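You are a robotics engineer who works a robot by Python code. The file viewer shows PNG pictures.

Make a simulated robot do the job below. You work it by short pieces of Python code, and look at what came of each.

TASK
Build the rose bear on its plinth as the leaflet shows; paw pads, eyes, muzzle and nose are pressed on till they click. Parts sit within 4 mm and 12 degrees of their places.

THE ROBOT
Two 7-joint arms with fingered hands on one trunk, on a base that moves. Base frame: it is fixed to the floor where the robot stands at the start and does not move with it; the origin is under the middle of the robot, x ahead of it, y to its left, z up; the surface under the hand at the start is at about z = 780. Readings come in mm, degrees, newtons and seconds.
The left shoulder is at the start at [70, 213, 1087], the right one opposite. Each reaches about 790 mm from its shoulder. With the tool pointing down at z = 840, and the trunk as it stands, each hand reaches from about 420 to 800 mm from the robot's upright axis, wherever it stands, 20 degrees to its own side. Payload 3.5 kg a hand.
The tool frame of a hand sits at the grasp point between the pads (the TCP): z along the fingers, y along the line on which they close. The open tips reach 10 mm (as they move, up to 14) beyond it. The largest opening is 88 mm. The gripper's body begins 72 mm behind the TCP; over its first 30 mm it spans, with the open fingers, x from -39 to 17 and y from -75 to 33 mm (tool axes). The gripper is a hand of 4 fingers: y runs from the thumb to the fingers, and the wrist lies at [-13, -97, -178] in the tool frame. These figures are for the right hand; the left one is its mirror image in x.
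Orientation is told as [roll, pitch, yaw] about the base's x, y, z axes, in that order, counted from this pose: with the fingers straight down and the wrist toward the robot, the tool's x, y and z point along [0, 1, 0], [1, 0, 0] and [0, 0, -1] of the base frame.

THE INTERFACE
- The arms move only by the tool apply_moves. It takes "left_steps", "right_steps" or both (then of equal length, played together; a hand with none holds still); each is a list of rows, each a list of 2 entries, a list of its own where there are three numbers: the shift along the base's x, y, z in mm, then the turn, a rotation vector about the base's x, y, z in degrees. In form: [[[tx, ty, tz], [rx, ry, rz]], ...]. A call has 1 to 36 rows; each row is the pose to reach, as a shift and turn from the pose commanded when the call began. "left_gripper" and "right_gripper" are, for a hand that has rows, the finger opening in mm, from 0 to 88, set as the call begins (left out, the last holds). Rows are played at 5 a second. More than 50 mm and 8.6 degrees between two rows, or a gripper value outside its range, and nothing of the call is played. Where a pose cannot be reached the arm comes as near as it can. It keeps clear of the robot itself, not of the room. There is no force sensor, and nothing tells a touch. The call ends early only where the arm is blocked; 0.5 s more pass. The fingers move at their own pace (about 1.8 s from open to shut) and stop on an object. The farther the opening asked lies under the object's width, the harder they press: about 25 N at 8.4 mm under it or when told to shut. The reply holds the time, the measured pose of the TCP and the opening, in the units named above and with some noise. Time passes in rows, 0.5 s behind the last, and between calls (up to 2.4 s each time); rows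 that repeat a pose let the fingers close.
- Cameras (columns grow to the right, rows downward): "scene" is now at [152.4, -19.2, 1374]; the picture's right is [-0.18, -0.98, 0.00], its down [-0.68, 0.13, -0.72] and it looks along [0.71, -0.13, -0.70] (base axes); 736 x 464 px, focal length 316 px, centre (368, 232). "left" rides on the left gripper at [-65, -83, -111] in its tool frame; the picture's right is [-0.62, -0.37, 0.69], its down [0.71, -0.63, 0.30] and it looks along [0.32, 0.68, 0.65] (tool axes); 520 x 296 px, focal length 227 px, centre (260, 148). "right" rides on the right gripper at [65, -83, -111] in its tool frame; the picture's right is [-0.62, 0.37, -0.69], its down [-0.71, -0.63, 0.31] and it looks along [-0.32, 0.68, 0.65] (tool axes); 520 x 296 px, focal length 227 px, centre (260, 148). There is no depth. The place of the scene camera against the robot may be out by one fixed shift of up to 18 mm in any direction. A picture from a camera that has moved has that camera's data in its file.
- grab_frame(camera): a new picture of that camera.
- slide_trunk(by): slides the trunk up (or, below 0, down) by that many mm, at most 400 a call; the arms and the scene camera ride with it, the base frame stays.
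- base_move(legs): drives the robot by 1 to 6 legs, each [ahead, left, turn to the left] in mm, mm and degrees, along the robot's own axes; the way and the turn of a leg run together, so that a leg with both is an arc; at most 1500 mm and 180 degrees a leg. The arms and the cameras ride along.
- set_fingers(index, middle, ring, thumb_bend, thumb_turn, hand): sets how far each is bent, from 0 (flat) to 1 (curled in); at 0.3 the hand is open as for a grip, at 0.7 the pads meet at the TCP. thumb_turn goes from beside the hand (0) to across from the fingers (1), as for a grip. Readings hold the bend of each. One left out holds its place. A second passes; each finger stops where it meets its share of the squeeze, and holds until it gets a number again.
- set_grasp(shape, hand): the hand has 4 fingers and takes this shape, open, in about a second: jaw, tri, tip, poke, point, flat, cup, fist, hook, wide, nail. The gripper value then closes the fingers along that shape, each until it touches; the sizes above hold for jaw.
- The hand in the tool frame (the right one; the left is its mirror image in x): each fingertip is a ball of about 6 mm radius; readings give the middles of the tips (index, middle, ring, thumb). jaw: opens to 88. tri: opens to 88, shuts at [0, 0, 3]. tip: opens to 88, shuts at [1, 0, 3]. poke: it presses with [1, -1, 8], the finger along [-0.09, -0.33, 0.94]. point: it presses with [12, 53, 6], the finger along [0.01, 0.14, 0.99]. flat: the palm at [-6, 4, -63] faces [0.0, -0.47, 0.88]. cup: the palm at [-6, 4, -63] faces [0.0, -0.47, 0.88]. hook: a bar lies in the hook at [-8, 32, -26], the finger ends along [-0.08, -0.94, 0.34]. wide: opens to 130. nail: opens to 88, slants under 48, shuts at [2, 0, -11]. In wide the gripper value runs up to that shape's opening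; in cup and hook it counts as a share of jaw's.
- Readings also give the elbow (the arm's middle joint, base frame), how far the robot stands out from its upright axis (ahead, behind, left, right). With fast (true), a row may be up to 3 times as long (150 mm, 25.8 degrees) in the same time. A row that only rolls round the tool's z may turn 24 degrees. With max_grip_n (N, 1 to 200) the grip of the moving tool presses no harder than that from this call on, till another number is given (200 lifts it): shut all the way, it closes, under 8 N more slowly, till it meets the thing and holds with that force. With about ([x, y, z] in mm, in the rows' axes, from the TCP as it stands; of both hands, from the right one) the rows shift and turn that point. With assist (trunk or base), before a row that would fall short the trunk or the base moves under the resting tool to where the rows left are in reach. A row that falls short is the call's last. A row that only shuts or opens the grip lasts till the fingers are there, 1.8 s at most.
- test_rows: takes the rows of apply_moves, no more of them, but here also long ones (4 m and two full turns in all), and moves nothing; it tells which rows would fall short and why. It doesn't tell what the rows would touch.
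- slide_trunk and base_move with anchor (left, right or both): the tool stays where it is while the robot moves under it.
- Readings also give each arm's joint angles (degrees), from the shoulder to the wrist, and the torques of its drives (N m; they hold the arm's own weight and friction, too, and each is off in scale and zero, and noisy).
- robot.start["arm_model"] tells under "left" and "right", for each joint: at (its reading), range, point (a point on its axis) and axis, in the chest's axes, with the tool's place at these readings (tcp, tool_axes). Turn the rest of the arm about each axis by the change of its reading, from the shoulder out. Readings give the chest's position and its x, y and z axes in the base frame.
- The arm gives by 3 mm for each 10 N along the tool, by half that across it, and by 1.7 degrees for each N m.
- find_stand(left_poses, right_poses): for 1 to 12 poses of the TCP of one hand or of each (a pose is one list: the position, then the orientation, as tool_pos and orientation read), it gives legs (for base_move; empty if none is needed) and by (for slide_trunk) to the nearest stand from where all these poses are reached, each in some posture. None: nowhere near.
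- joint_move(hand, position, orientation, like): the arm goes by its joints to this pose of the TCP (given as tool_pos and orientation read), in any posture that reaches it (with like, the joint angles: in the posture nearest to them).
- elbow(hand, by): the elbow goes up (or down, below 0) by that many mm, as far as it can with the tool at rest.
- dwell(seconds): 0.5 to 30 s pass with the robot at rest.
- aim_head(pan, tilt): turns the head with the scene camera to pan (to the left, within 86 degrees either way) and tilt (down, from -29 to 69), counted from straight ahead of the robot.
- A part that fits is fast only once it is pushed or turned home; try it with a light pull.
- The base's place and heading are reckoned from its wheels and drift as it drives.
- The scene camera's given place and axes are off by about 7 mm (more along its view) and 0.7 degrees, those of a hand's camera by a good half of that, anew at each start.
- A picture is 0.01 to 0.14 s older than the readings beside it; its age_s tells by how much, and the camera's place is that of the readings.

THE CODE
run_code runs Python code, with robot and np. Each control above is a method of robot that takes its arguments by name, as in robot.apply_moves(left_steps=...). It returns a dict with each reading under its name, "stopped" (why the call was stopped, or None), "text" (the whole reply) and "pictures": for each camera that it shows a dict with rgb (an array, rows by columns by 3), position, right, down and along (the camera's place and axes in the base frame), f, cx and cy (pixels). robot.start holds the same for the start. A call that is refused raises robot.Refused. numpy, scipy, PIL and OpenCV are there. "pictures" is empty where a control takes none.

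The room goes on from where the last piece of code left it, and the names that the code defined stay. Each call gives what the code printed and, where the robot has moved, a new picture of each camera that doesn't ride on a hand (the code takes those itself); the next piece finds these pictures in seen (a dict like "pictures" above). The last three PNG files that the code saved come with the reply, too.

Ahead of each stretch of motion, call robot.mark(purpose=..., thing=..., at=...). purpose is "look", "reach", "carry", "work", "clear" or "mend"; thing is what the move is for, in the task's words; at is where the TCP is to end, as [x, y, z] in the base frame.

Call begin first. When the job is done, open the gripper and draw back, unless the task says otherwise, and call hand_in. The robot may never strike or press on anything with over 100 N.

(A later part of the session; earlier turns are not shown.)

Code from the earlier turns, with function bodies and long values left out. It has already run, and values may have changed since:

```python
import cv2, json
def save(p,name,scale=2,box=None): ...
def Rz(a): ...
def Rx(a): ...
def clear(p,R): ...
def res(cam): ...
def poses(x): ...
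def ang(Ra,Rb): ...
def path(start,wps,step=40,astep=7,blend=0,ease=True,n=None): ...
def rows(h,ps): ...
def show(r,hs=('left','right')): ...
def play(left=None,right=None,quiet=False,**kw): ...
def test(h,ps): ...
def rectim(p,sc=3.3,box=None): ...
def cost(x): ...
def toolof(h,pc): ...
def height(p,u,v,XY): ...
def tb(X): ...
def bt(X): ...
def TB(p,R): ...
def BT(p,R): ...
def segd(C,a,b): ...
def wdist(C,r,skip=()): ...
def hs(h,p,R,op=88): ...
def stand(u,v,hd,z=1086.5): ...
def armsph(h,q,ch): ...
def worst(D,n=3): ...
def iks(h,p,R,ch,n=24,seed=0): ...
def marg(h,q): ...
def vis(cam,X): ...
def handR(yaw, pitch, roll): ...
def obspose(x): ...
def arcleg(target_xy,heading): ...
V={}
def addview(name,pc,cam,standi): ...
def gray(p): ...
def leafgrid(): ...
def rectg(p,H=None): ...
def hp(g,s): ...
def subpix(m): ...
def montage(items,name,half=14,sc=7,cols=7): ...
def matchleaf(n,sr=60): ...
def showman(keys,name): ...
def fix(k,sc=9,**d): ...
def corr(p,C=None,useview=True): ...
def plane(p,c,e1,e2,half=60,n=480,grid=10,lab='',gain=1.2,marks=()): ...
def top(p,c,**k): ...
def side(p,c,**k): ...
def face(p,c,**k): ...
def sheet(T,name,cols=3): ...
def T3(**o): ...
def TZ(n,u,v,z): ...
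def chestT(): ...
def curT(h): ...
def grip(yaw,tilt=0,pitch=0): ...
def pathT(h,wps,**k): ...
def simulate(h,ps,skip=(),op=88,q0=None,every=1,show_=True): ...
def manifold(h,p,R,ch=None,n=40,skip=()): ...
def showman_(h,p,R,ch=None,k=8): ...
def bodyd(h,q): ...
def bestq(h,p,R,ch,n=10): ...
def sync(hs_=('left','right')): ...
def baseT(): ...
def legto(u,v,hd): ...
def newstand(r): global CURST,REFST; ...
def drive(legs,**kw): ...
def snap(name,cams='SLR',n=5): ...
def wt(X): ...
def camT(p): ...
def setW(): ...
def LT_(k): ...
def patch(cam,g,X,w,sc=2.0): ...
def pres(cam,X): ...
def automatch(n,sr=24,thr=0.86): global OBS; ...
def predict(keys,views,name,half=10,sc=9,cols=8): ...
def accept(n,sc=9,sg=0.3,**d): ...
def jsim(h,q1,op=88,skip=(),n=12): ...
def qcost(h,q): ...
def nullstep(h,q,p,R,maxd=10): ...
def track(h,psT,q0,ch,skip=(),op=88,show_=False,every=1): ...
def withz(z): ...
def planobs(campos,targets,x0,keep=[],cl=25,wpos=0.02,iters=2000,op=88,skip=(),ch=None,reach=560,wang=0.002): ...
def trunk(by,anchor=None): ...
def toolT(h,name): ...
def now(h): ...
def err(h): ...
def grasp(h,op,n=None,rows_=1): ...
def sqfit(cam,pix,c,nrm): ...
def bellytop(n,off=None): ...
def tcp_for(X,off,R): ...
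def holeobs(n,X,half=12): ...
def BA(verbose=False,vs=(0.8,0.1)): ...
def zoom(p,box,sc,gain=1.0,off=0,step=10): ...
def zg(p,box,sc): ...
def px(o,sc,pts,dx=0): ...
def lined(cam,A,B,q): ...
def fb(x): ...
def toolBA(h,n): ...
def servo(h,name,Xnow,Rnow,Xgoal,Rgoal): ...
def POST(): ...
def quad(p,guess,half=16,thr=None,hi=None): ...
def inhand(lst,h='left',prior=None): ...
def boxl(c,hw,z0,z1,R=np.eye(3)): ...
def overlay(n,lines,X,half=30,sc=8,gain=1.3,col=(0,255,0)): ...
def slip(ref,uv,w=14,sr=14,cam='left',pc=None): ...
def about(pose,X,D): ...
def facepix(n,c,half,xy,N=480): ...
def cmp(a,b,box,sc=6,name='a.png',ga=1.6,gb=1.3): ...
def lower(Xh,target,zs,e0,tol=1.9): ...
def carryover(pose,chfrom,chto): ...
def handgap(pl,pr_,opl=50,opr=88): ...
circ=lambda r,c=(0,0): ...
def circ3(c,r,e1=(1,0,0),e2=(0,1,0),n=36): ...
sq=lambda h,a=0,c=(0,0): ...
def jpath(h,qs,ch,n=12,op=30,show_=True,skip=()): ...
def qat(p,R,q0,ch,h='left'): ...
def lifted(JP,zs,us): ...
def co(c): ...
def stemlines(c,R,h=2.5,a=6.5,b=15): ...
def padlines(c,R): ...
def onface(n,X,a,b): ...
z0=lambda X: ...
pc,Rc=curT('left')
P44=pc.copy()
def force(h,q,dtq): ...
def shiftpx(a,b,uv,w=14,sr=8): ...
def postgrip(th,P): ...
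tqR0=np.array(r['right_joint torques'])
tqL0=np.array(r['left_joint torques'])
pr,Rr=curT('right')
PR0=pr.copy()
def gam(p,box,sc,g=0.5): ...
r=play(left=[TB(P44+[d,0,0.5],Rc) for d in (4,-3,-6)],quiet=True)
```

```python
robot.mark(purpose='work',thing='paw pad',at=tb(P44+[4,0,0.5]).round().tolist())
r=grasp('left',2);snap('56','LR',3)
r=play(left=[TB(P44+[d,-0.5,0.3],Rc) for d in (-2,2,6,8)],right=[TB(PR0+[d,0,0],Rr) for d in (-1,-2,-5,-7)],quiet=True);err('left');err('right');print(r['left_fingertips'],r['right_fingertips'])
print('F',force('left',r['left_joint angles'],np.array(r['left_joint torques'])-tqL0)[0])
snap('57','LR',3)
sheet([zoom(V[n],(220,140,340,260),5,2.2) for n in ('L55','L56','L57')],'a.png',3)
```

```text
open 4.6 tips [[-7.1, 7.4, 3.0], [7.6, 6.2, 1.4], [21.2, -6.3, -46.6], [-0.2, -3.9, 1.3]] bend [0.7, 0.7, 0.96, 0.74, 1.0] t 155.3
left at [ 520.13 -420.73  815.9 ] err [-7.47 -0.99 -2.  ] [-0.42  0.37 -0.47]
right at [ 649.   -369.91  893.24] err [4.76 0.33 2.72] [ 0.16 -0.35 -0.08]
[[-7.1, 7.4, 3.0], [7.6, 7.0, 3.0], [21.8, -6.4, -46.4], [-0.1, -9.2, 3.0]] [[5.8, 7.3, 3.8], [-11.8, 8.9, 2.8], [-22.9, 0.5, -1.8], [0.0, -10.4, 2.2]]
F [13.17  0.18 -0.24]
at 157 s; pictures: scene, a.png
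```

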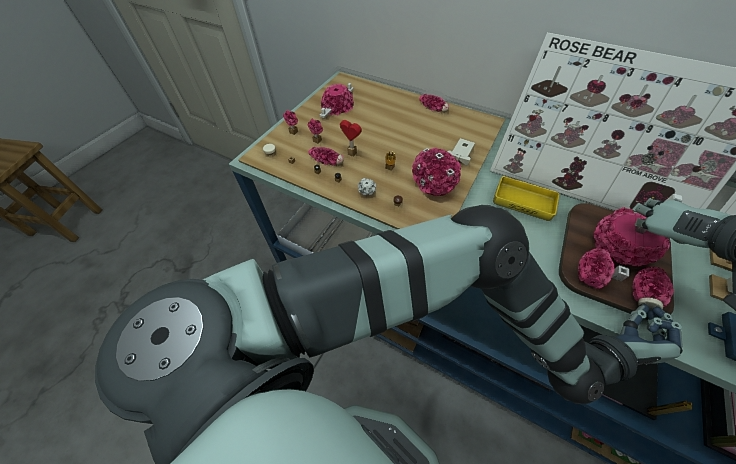

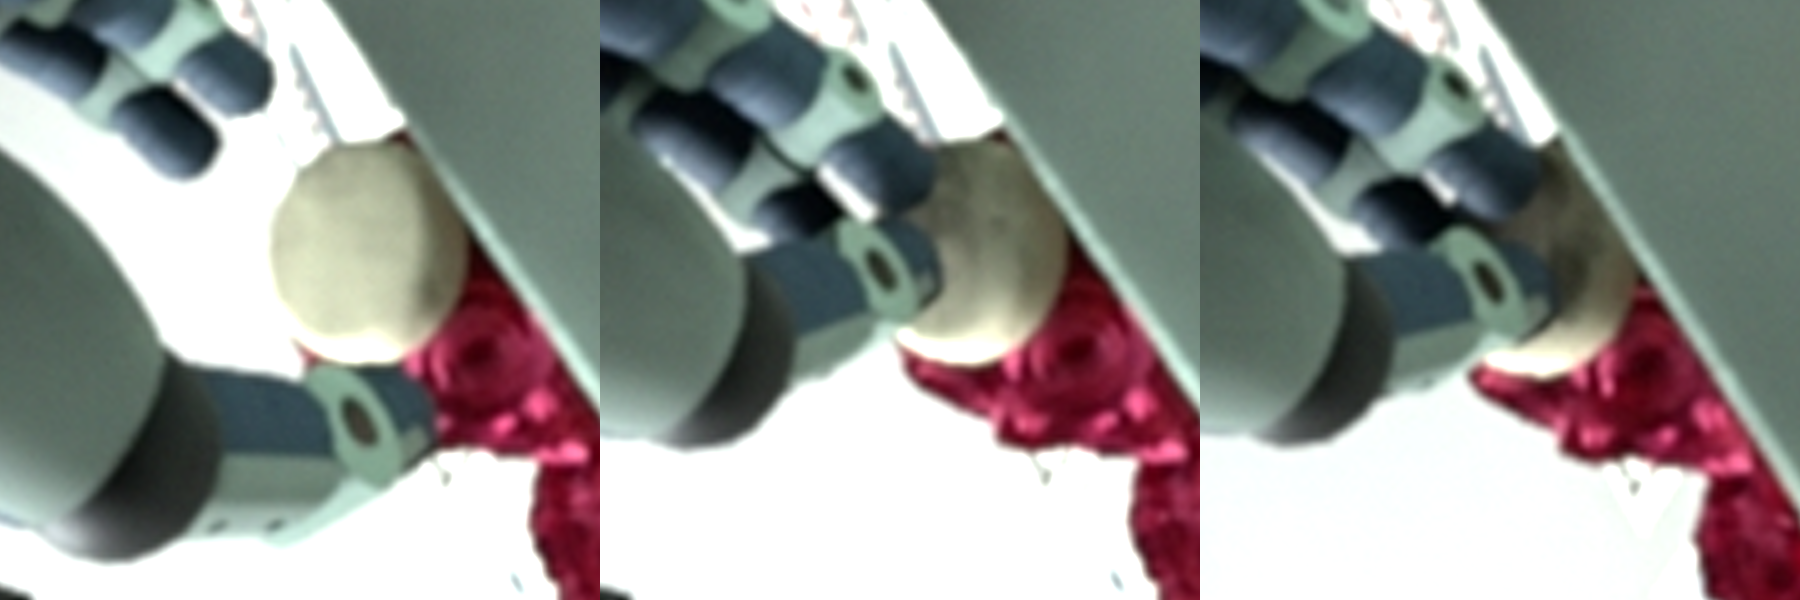

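```python
r=play(left=[TB(P44+[d,-0.5,0.3],Rc) for d in (11.5,14.5)],right=[TB(PR0+[d,0,0],Rr) for d in (-10,-13)],quiet=True);err('left');err('right');print(r['left_fingertips'],r['right_fingertips'])
print('F',force('left',r['left_joint angles'],np.array(r['left_joint torques'])-tqL0)[0])
snap('58','LR',3)
sheet([zoom(V[n],(250,160,330,240),7,2.2) for n in ('L56','L57','L58')],'a.png',3);save(V['R58'],'b.png',2)
```

```text
left at [ 522.38 -422.05  813.97] err [-11.73  -2.32  -3.93] [-0.14  0.59 -0.55]
right at [ 644.45 -369.71  896.69] err [6.21 0.53 6.17] [ 0.04 -0.91  0.02]
[[-8.1, 6.5, 3.3], [7.2, 5.9, 2.2], [21.8, -6.4, -46.4], [1.3, -7.3, 2.2]] [[4.3, 8.6, 3.5], [-10.7, 8.6, 2.8], [-23.4, 2.2, -0.1], [-2.3, -9.9, 1.9]]
F [24.57 -2.98 -4.05]
at 157 s; pictures: scene, a.png, b.png
```

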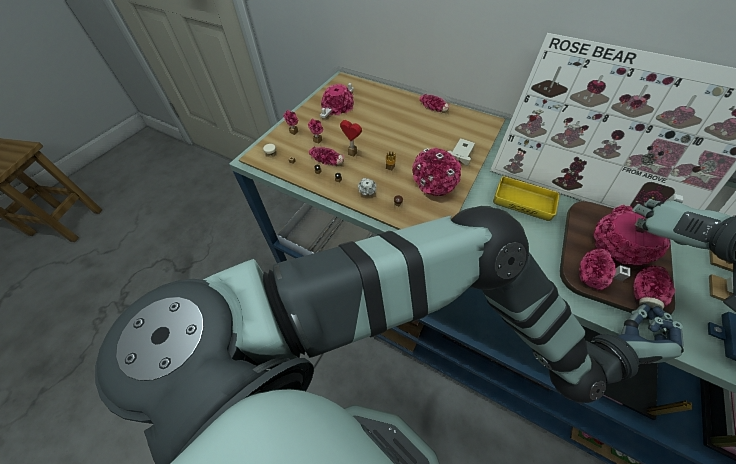

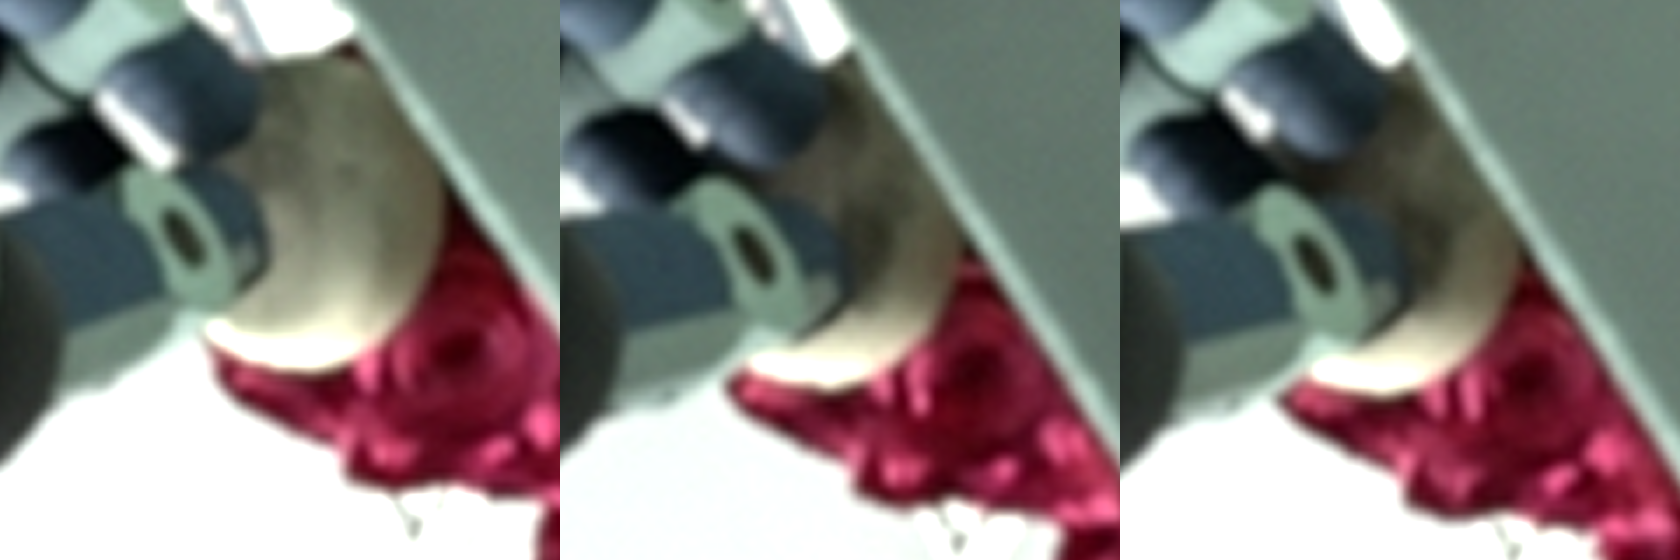

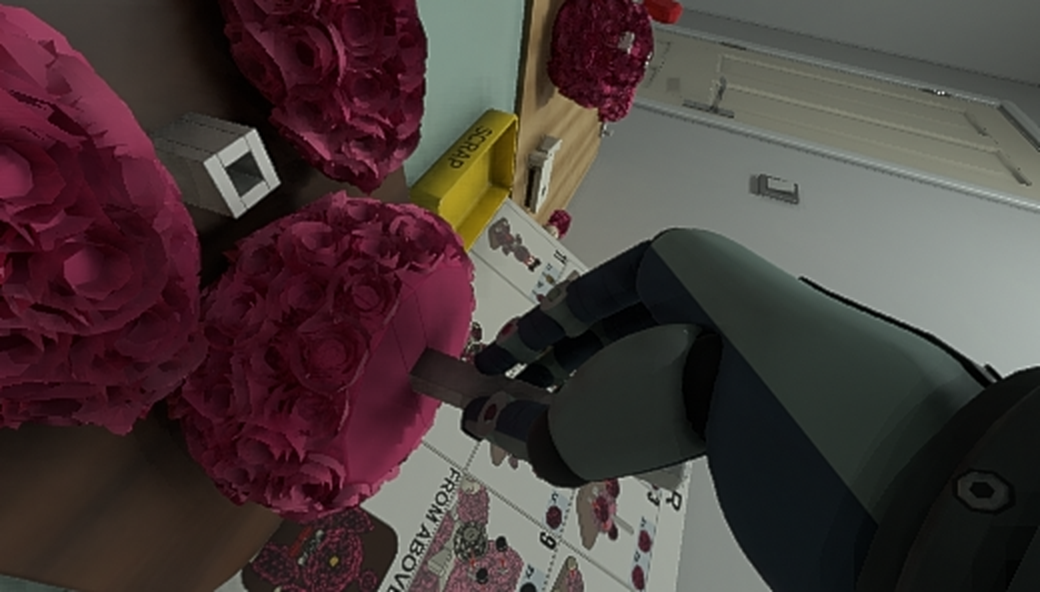

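```python
r=play(left=[TB(P44+[d,-0.5,0.3],Rc) for d in (11,7,3,-2,-5)],right=[TB(PR0+[d,0,0],Rr) for d in (-10,-7,-4,-3,-3)],quiet=True);err('left');err('right');print(r['left_fingertips'],r['right_fingertips'])
print('F',force('left',r['left_joint angles'],np.array(r['left_joint torques'])-tqL0)[0])
snap('59','LRS',4);automatch('S59');automatch('R59');BA()
sheet([zoom(V[n],(250,160,330,240),7,2.2) for n in ('L56','L58','L59')],'a.png',3);save(V['R59'],'b.png',2)
sheet([zoom(V[n],(545,180,705,340),4,1.4) for n in ('S43','S53','S59')],'c.png',3)
```

```text
left at [ 516.36 -418.74  815.78] err [ 1.76  0.99 -2.12] [-0.12  0.2  -0.09]
right at [ 650.4  -371.34  889.64] err [ 2.15 -1.11 -0.89] [ 0.08  0.19 -0.04]
[[-6.9, 6.7, 2.9], [6.6, 8.1, 3.9], [21.8, -6.4, -46.4], [0.5, -8.1, 1.7]] [[4.0, 6.7, 4.0], [-10.7, 8.6, 2.8], [-22.7, 0.6, 0.3], [0.1, -10.1, 2.3]]
F [ 1.1  -1.69 -1.14]
S59 194 193 shift px [-0.   -0.16]
R59 44 41 shift px [ 0.17 -0.31]
at 159 s; pictures: scene, a.png, b.png, c.png
```

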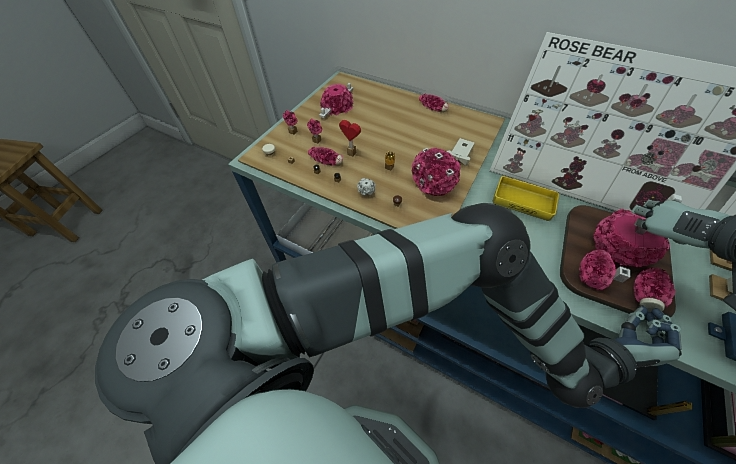

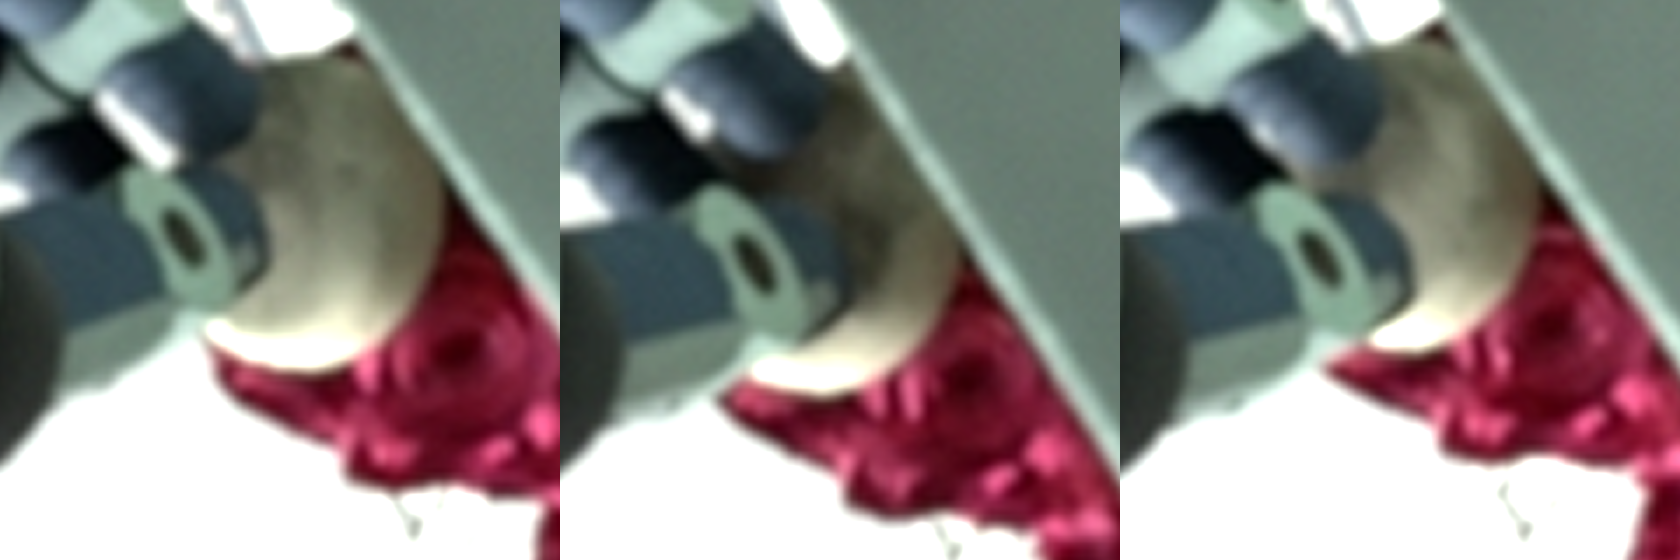

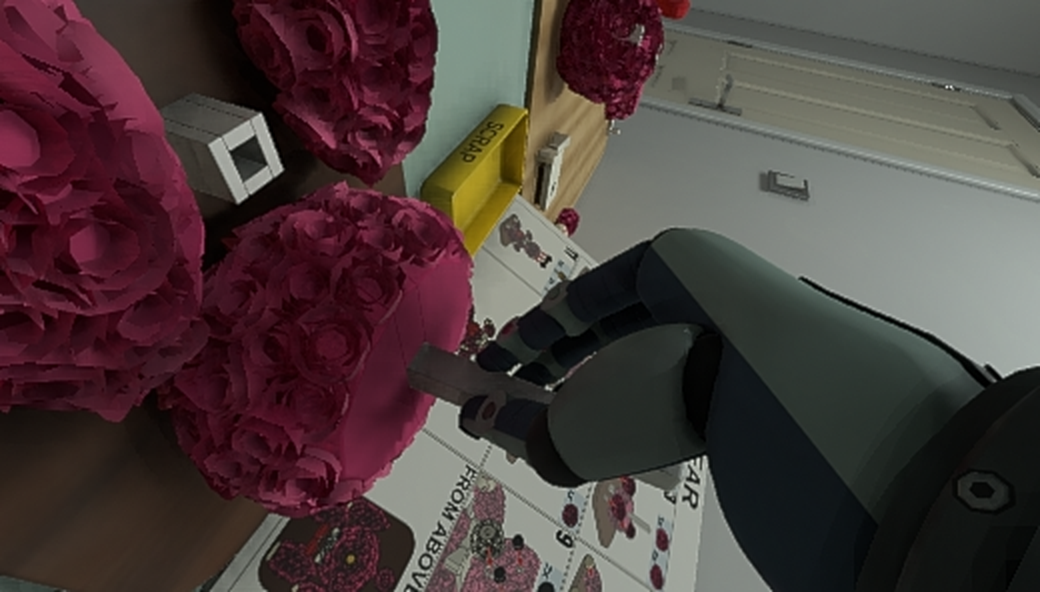

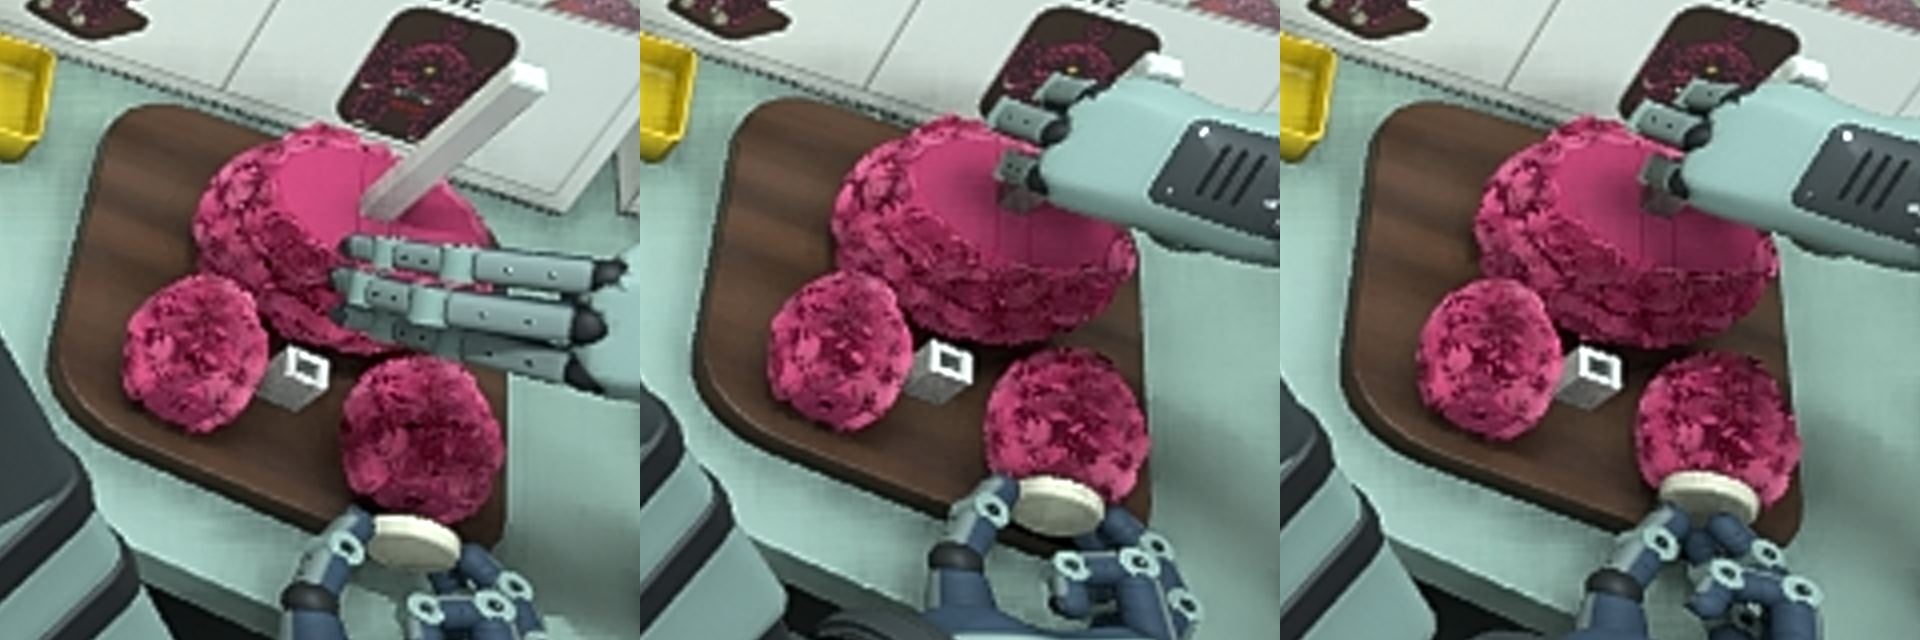

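```python
p,R=toolBA('left','L59');print(p)
def padl(c,R): return circ3(c,14.5,R[:,0],R[:,1])+circ3(c+2*R[:,2],15.8,R[:,0],R[:,1])+circ3(c+8*R[:,2],15.8,R[:,0],R[:,1])
c=np.array([528.5,-422,816.5])
p5,R5=toolBA('left','L55');c5=np.array([527.5,-420.3,816.5])
sheet([overlay('L59',padl(c,R),c,half=35,sc=8,gain=2),overlay('L55',padl(c5,R5),c5,half=35,sc=8,gain=2),overlay('S59',padl(c,R),c,half=20,sc=14,gain=1.3)],'a.png',3)
```

```text
[ 516.26 -418.83  815.78]
at 159 s; pictures: a.png
```

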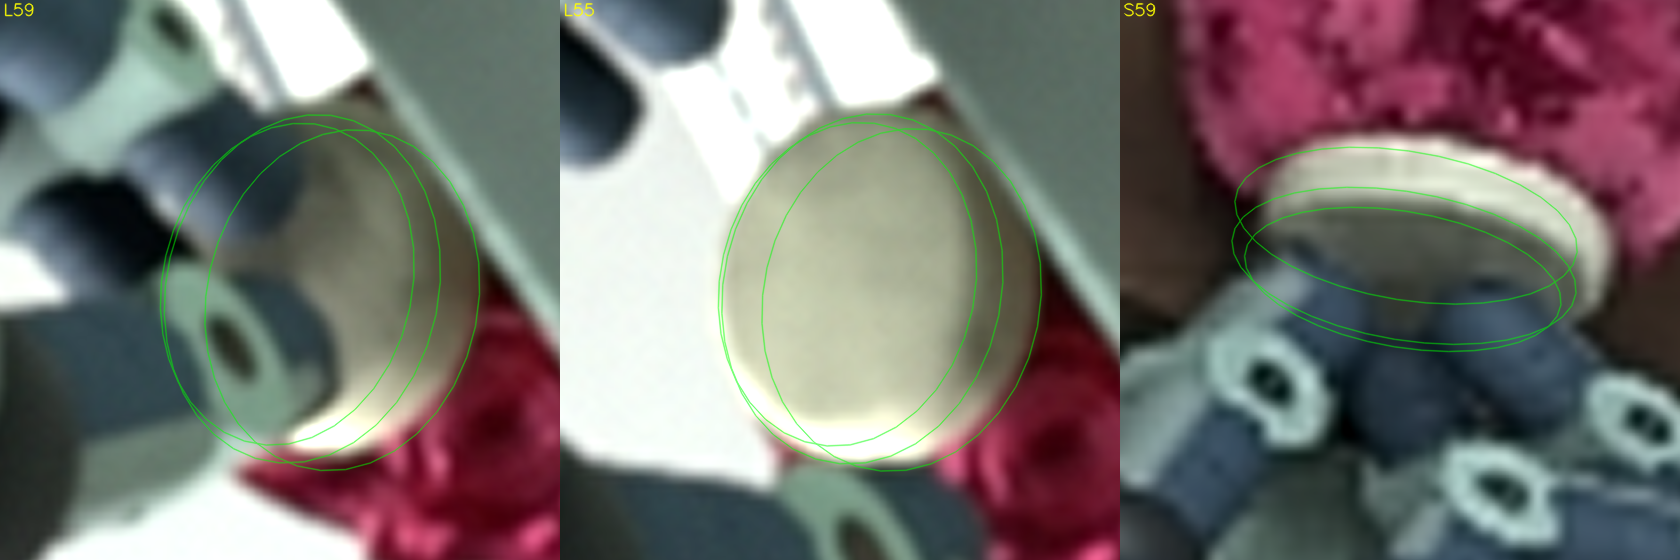

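```python
pc,Rc=curT('left');Rc2=Rz(2.5)@Rc
robot.mark(purpose='work',thing='paw pad (light pull)',at=tb(pc+[13,-4,0]).round().tolist())
r=play(left=[TB(pc+d,R_) for d,R_ in (([0,-1,0],Rc),([0,-2,0],Rz(1)@Rc),([0,-3,0],Rz(2)@Rc),([0,-4,0],Rc2),([0.5,-4,0],Rc2),([5,-4,0],Rc2),([10,-4,0],Rc2),([13,-4,0],Rc2))],left_gripper=42,quiet=True);err('left')
snap('60','L',3)
r=grasp('left',20,12);err('left');snap('61','LR',3);tq61=np.array(r['left_joint torques'])
P61,R61=curT('left')
r=play(left=[TB(P61+[d,0,0],R61) for d in (-3,-6,-8)],quiet=True);err('left');err('right')
print('F',force('left',r['left_joint angles'],np.array(r['left_joint torques'])-tqL0)[0],force('left',r['left_joint angles'],np.array(r['left_joint torques'])-tq61)[0])
snap('62','LR',3)
sheet([zoom(V[n],(220,140,340,260),5,2.2) for n in ('L60','L61','L62')],'a.png',3)
```

```text
left at [ 528.7  -423.23  815.53] err [ 1.19  0.59 -2.37] [-0.32  0.01 -0.04]
open 26.3 tips [[-7.2, 17.6, 2.6], [7.3, 19.3, 3.2], [21.4, -5.9, -48.5], [-0.1, -19.1, 1.6]] bend [0.59, 0.58, 0.96, 0.58, 1.0] t 162.3
left at [ 528.13 -424.11  816.3 ] err [ 0.63 -0.29 -1.6 ] [-0.24  0.11 -0.09]
left at [ 520.83 -422.71  816.38] err [ 1.33  1.11 -1.52] [-0.24  0.07 -0.04]
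right at [ 650.87 -372.19  890.41] err [ 2.72 -1.85 -0.11] [ 0.18  0.08 -0.05]
F [ 0.1  -0.41 -0.68] [ 0.56 -1.92 -0.8 ]
at 163 s; pictures: scene, a.png
```

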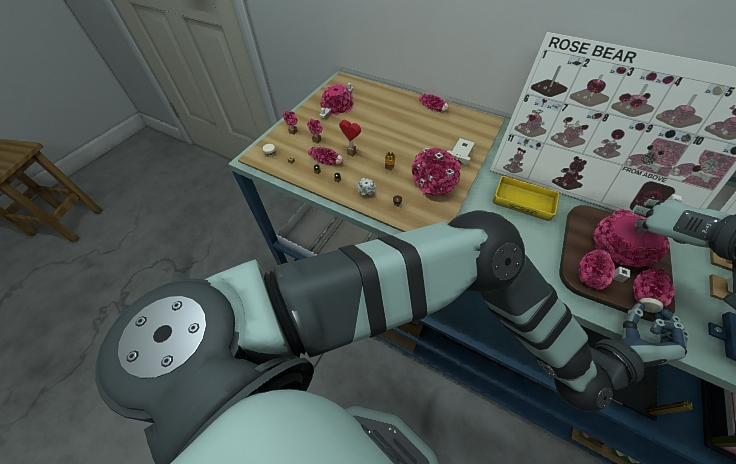

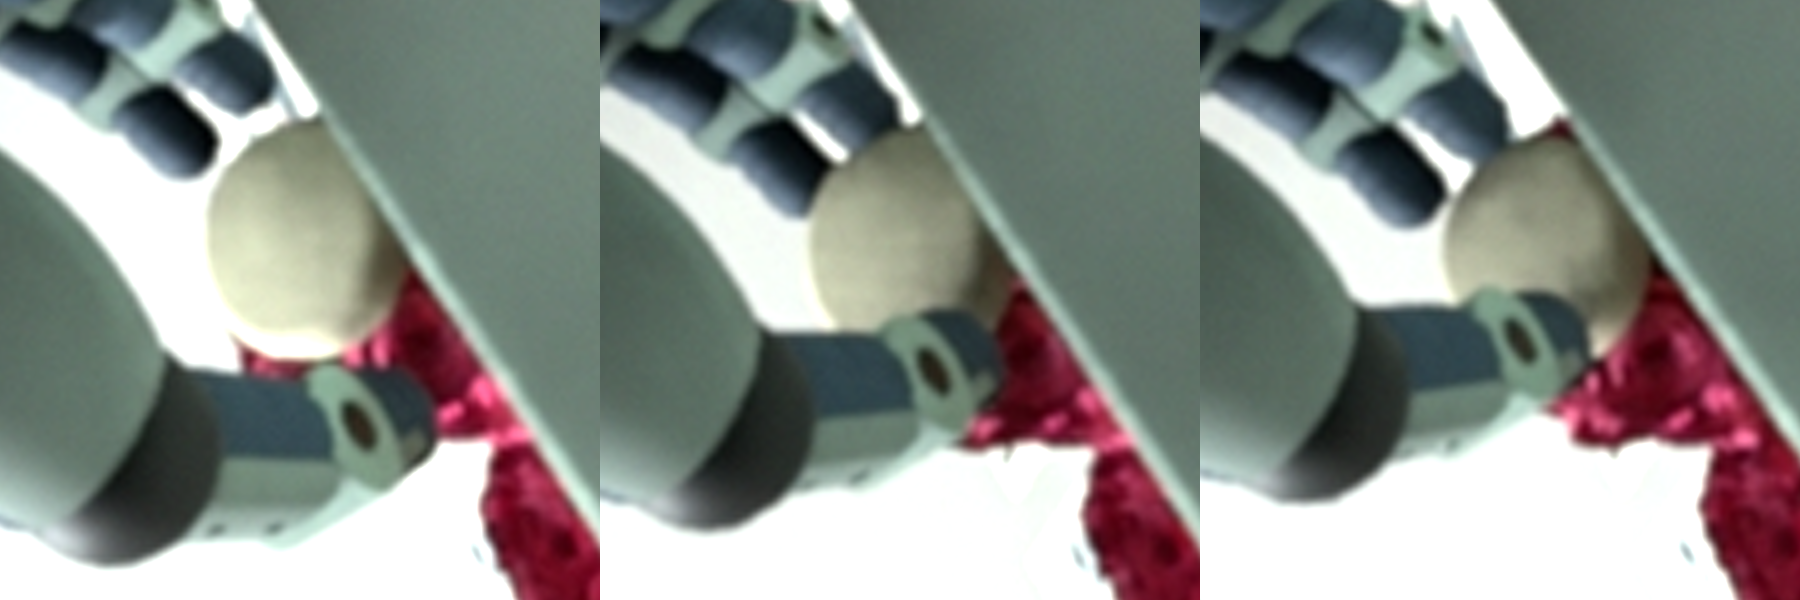

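```python
r=play(left=[TB(P61+[d,-0.3,0],R61) for d in (-8,-8,-7,-2,1.5,3.5)],left_gripper=40,quiet=True);err('left')
print('F',force('left',r['left_joint angles'],np.array(r['left_joint torques'])-tqL0)[0])
r=grasp('left',20,15);err('left');snap('63','LR',3);tq61=np.array(r['left_joint torques'])
r=play(left=[TB(P61+[d,-0.3,0],R61) for d in (0.5,-2.5,-4)],quiet=True);err('left');err('right')
print('F',force('left',r['left_joint angles'],np.array(r['left_joint torques'])-tqL0)[0],force('left',r['left_joint angles'],np.array(r['left_joint torques'])-tq61)[0])
snap('64','LR',3)
sheet([zoom(V[n],(220,140,340,260),5,2.2) for n in ('L52','L63','L64')],'a.png',3)
```

```text
left at [ 531.32 -424.06  815.67] err [ 0.32  0.06 -2.23] [-0.3   0.02 -0.05]
F [-0.16  0.13  0.47]
open 27.6 tips [[-7.2, 20.5, 4.4], [5.8, 20.9, 2.8], [20.8, -6.5, -47.7], [-0.1, -19.5, 2.8]] bend [0.57, 0.57, 0.97, 0.57, 1.0] t 166.7
left at [ 530.75 -424.32  815.79] err [-0.25 -0.19 -2.11] [-0.31  0.01 -0.1 ]
left at [ 523.93 -423.9   815.99] err [ 0.43  0.22 -1.91] [-0.29  0.1  -0.05]
right at [ 650.91 -372.38  890.39] err [ 2.76 -2.04 -0.13] [ 0.21  0.06 -0.06]
F [ 0.1  -0.06 -0.11] [ 0.72 -1.66 -1.41]
at 168 s; pictures: scene, a.png
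```

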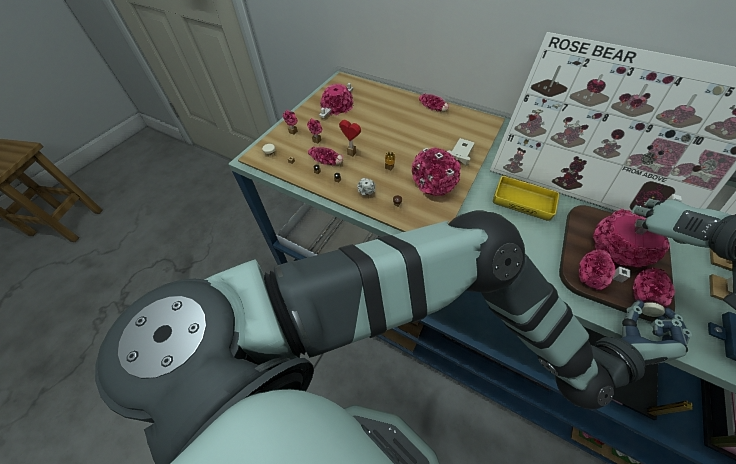

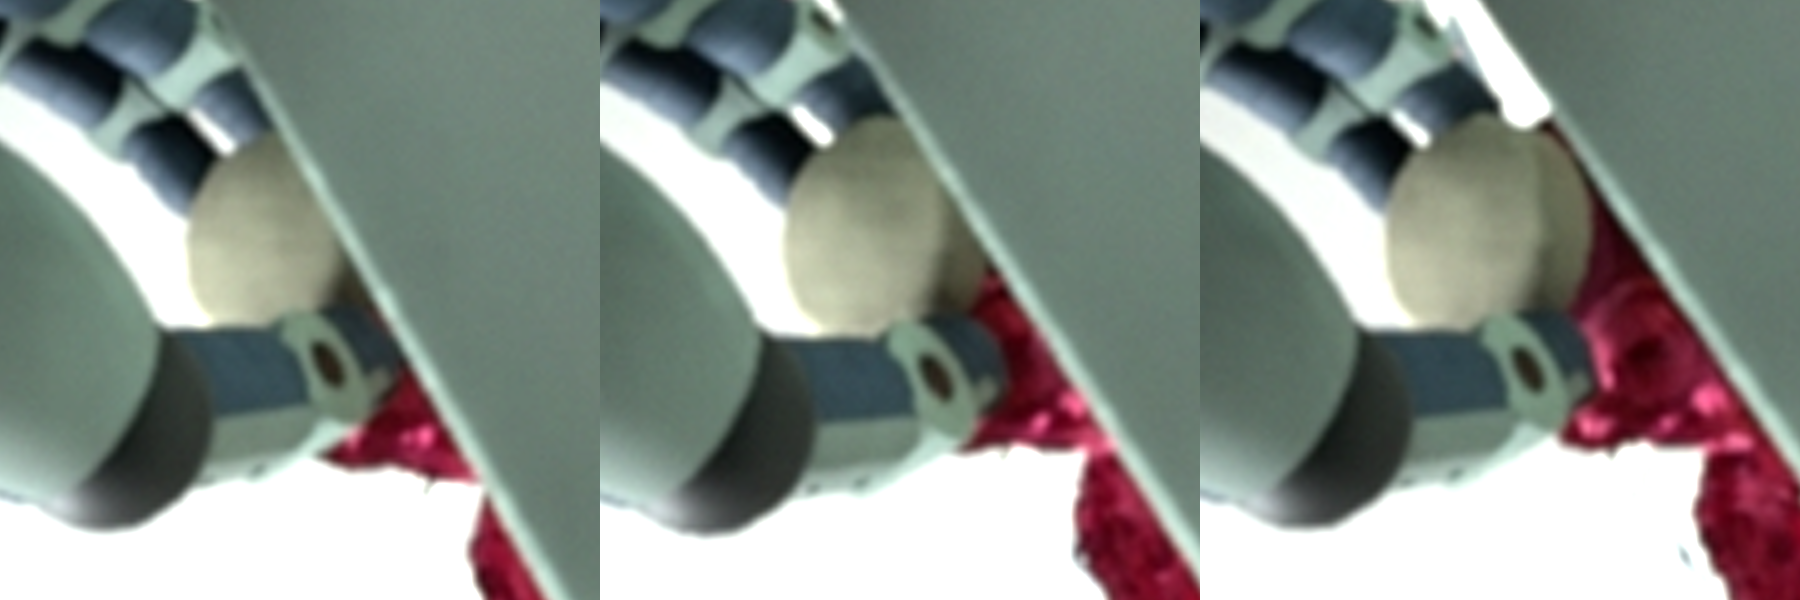

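```python
ax=Rz(2.5)@np.array([1.,0,0]);B0=P61+[0,-0.3,0]
robot.mark(purpose='mend',thing='paw pad',at=tb(B0+4*ax).round().tolist())
r=play(left=[TB(B0+d*ax,R61) for d in (-9,-14,-16)],left_gripper=15,max_grip_n=22,quiet=True);err('left')
snap('65','L',3);tqF=np.array(r['left_joint torques'])
r=play(left=[TB(B0+d*ax,R61) for d in (-9,-5,-2,1,3)],quiet=True);err('left')
def FL(r,ref=None): 
    f=force('left',r['left_joint angles'],np.array(r['left_joint torques'])-(tqL0 if ref is None else ref))[0];print('   F',f.round(1));return f
FL(r);snap('66','L',3)
sheet([zoom(V[n],(220,140,340,260),5,2.2) for n in ('L63','L65','L66')],'a.png',3)
```

```text
left at [ 512.8  -423.61  817.38] err [ 1.29  1.21 -0.52] [-0.21  0.21 -0.12]
left at [ 530.04 -424.85  815.88] err [-0.46 -0.86 -2.02] [-0.23  0.07 -0.18]
   F [ 2.7  0.4 -0.5]
at 170 s; pictures: scene, a.png
```

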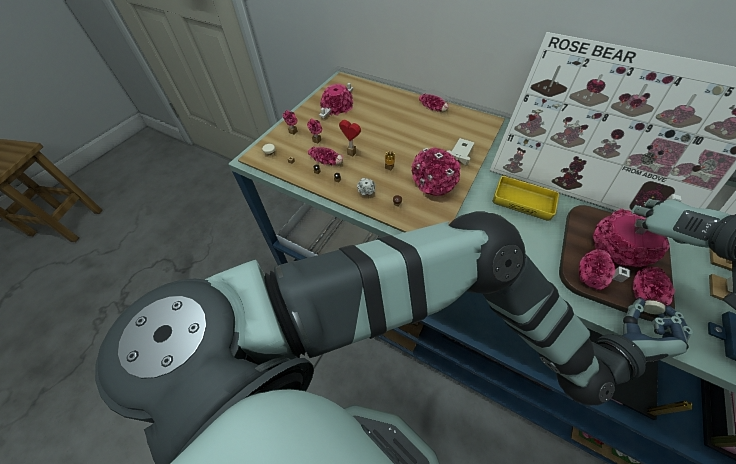

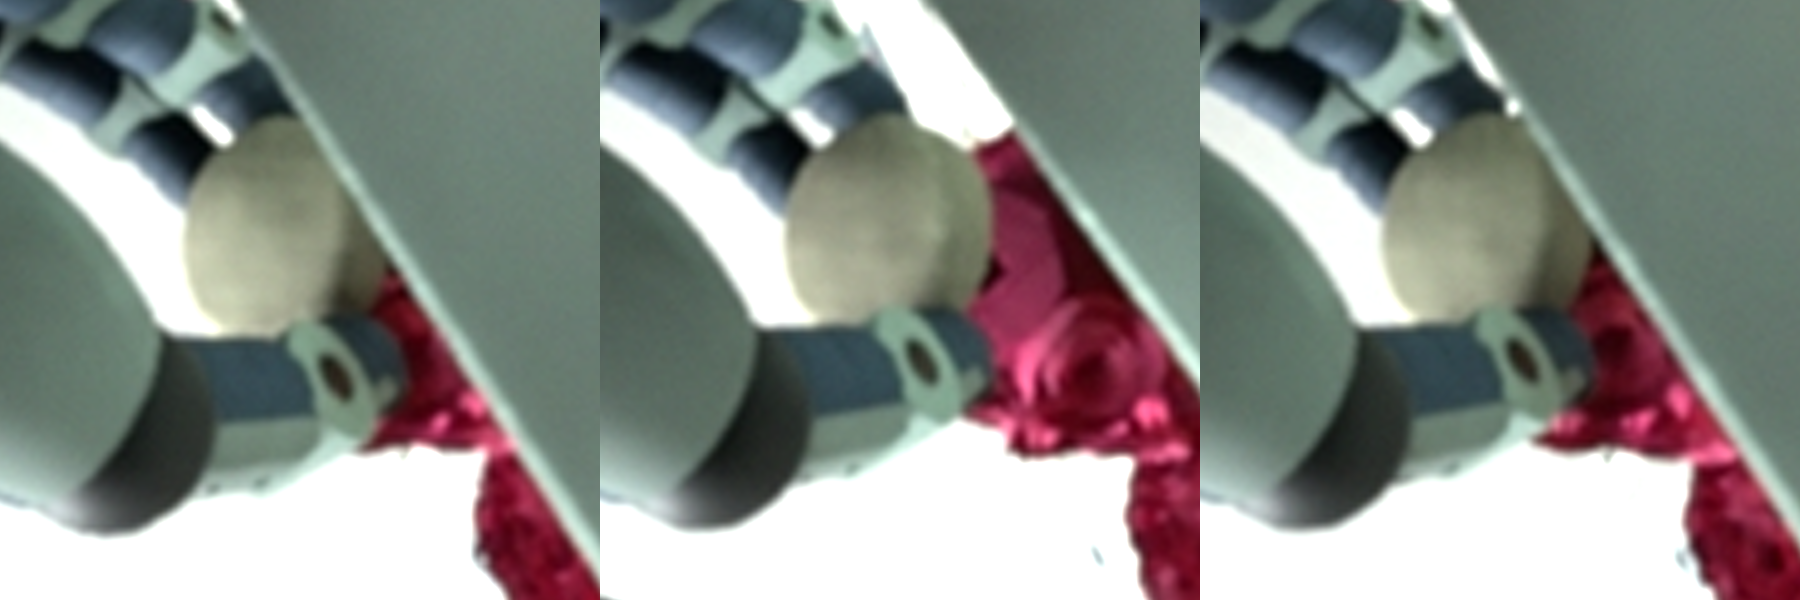

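```python
robot.mark(purpose='work',thing='paw pad',at=tb(B0+5*ax).round().tolist())
r=play(left=[TB(B0+d*ax,R61) for d in (6,9.5,12.5)],right=[TB(PR0+[d,0,0],Rr) for d in (-5,-8,-10)],quiet=True);err('left');FL(r);snap('67','LR',3)
r=play(left=[TB(B0+d*ax,R61) for d in (9,6,4)],right=[TB(PR0+[d,0,0],Rr) for d in (-7,-4,-3)],quiet=True);err('left');FL(r);snap('68','LR',3)
seq=['L67','L68']
for i,d in enumerate((2,0.5,-1)):
    r=play(left=[TB(B0+d*ax,R61)],quiet=True);err('left');f=FL(r);n='%d'%(69+i);snap(n,'LR',3);seq.append('L'+n)
    print('   leg in hand',shiftpx('L68','L'+n,(307,218),w=8,sr=8),'leg on plinth',shiftpx('R68','R'+n,(45,110),sr=10),'sock',shiftpx('R68','R'+n,(125,78)))
    if f[0]<-2.0: break
sheet([zoom(V[n],(250,160,330,240),4,2.2) for n in seq],'a.png',5)
```

```text
left at [ 531.33 -426.58  816.37] err [-8.66 -3.   -1.53] [-0.46  0.43 -0.73]
   F [16.9 -0.1 -2.7]
left at [ 531.2  -425.17  816.19] err [-0.3  -1.22 -1.71] [-0.35  0.19 -0.34]
   F [ 2.5  1.7 -0.8]
left at [ 529.71 -424.29  817.01] err [ 0.21 -0.25 -0.89] [-0.35  0.04 -0.21]
   F [ 2.2 -0.5 -1. ]
   leg in hand (array([ 1.49, -0.38], dtype=float32), 0.9) leg on plinth (array([-0.52, -0.73], dtype=float32), 0.81) sock (array([-0.21, -0.13], dtype=float32), 0.98)
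left at [ 529.53 -424.16  816.74] err [ 1.53 -0.06 -1.16] [-0.21  0.08 -0.2 ]
   F [-0.3  0.6  0.2]
   leg in hand (array([ 2.43, -0.65], dtype=float32), 0.89) leg on plinth (array([-1.62, -1.12], dtype=float32), 0.85) sock (array([-0.55, -0.41], dtype=float32), 0.94)
left at [ 526.97 -422.7   814.53] err [ 0.47  1.46 -3.37] [-0.2   0.07 -0.1 ]
   F [-0.9 -0.8 -0.1]
   leg in hand (array([ 4.4 , -0.46], dtype=float32), 0.83) leg on plinth (array([-5.61, -3.17], dtype=float32), 0.79) sock (array([-2.05, -1.84], dtype=float32), 0.99)
at 174 s; pictures: scene, a.png
```

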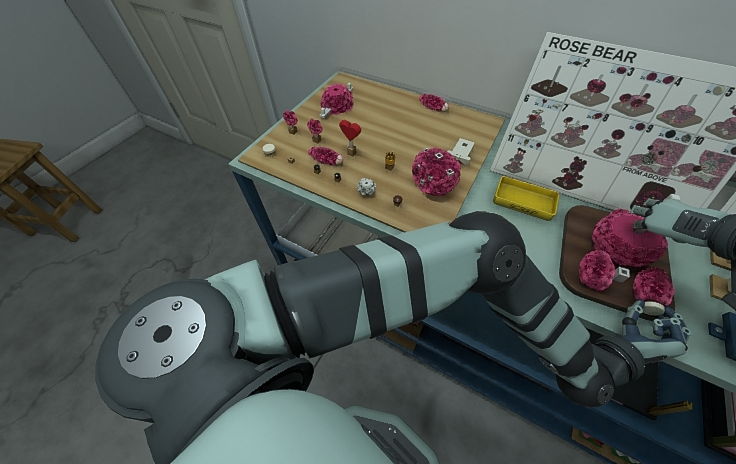

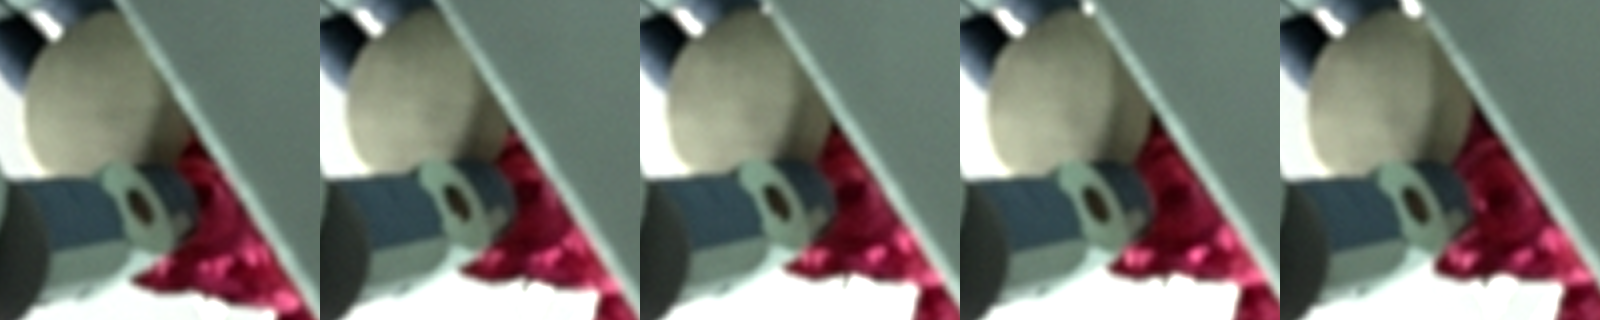

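```python
def hp(n):
    g=np.log(gray(V[n])+15);return (g-cv2.GaussianBlur(g,(0,0),4)).astype(np.float32)
A=hp('R43');out=[]
pts43=np.array([[123.7,96.8],[153.5,103.2],[108.3,99.5],[125,100.4],[133,102]])
for n,d0 in (('R43',(0,0)),('R45',(-0.8,3.6)),('R46',(-2,11))):
    m=np.zeros(A.shape,np.uint8);B=hp(n)
    x0,y0,x1,y1=92,103,158,128
    Wm=np.array([[1,0,x0+d0[0]],[0,1,y0+d0[1]]],np.float32)
    cc,Wm=cv2.findTransformECC(A[y0:y1,x0:x1],B,Wm,cv2.MOTION_AFFINE,(3,200,1e-6),None,1)
    q=(pts43-0.5-[x0,y0])@Wm[:,:2].T+Wm[:,2]+0.5;print(n,round(cc,2),Wm.round(3).tolist(),q.round(1).tolist())
    box=(q[0,0]-35,q[0,1]-20,q[0,0]+45,q[0,1]+14);t=gam(V[n],box,14).copy()
    for k,P in enumerate(q): cv2.circle(t,tuple(((P-box[:2])*14).astype(int)),3,(0,255,0) if k==0 else (0,255,255),1)
    out.append(t)
out=[t[:470,:1110] for t in out];sheet(out,'a.png',1)
print([ (n,) for n in V if n[0]=='R'])
```

```text
R43 1.0 [[1.0, -0.0, 92.0], [0.0, 1.0, 103.0]] [[123.7, 96.8], [153.5, 103.2], [108.3, 99.5], [125.0, 100.4], [133.0, 102.0]]
R45 0.82 [[1.003999948501587, 0.01600000075995922, 91.08799743652344], [-0.023000000044703484, 0.9879999756813049, 107.50900268554688]] [[122.8, 100.7], [152.8, 106.3], [107.4, 103.7], [124.2, 104.2], [132.2, 105.6]]
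R46 0.82 [[1.003999948501587, 0.026000000536441803, 89.38200378417969], [-0.03799999877810478, 1.0069999694824219, 115.46499633789062]] [[121.0, 108.0], [151.1, 113.4], [105.6, 111.3], [122.4, 111.6], [130.5, 112.9]]
[('R0',), ('R1',), ('R2',), ('R6',), ('R7',), ('R11',), ('R12',), ('R13',), ('R14',), ('R15',), ('R16',), ('R17',), ('R20',), ('R21',), ('R28',), ('R33',), ('R34',), ('R35',), ('R36',), ('R38',), ('R42',), ('R43',), ('R44',), ('R45',), ('R46',), ('R47',), ('R48',), ('R49',), ('R50',), ('R51',), ('R52',), ('R53',), ('R56',), ('R57',), ('R58',), ('R59',), ('R61',), ('R62',), ('R63',), ('R64',), ('R67',), ('R68',), ('R69',), ('R70',), ('R71',)]
at 174 s; pictures: a.png
```

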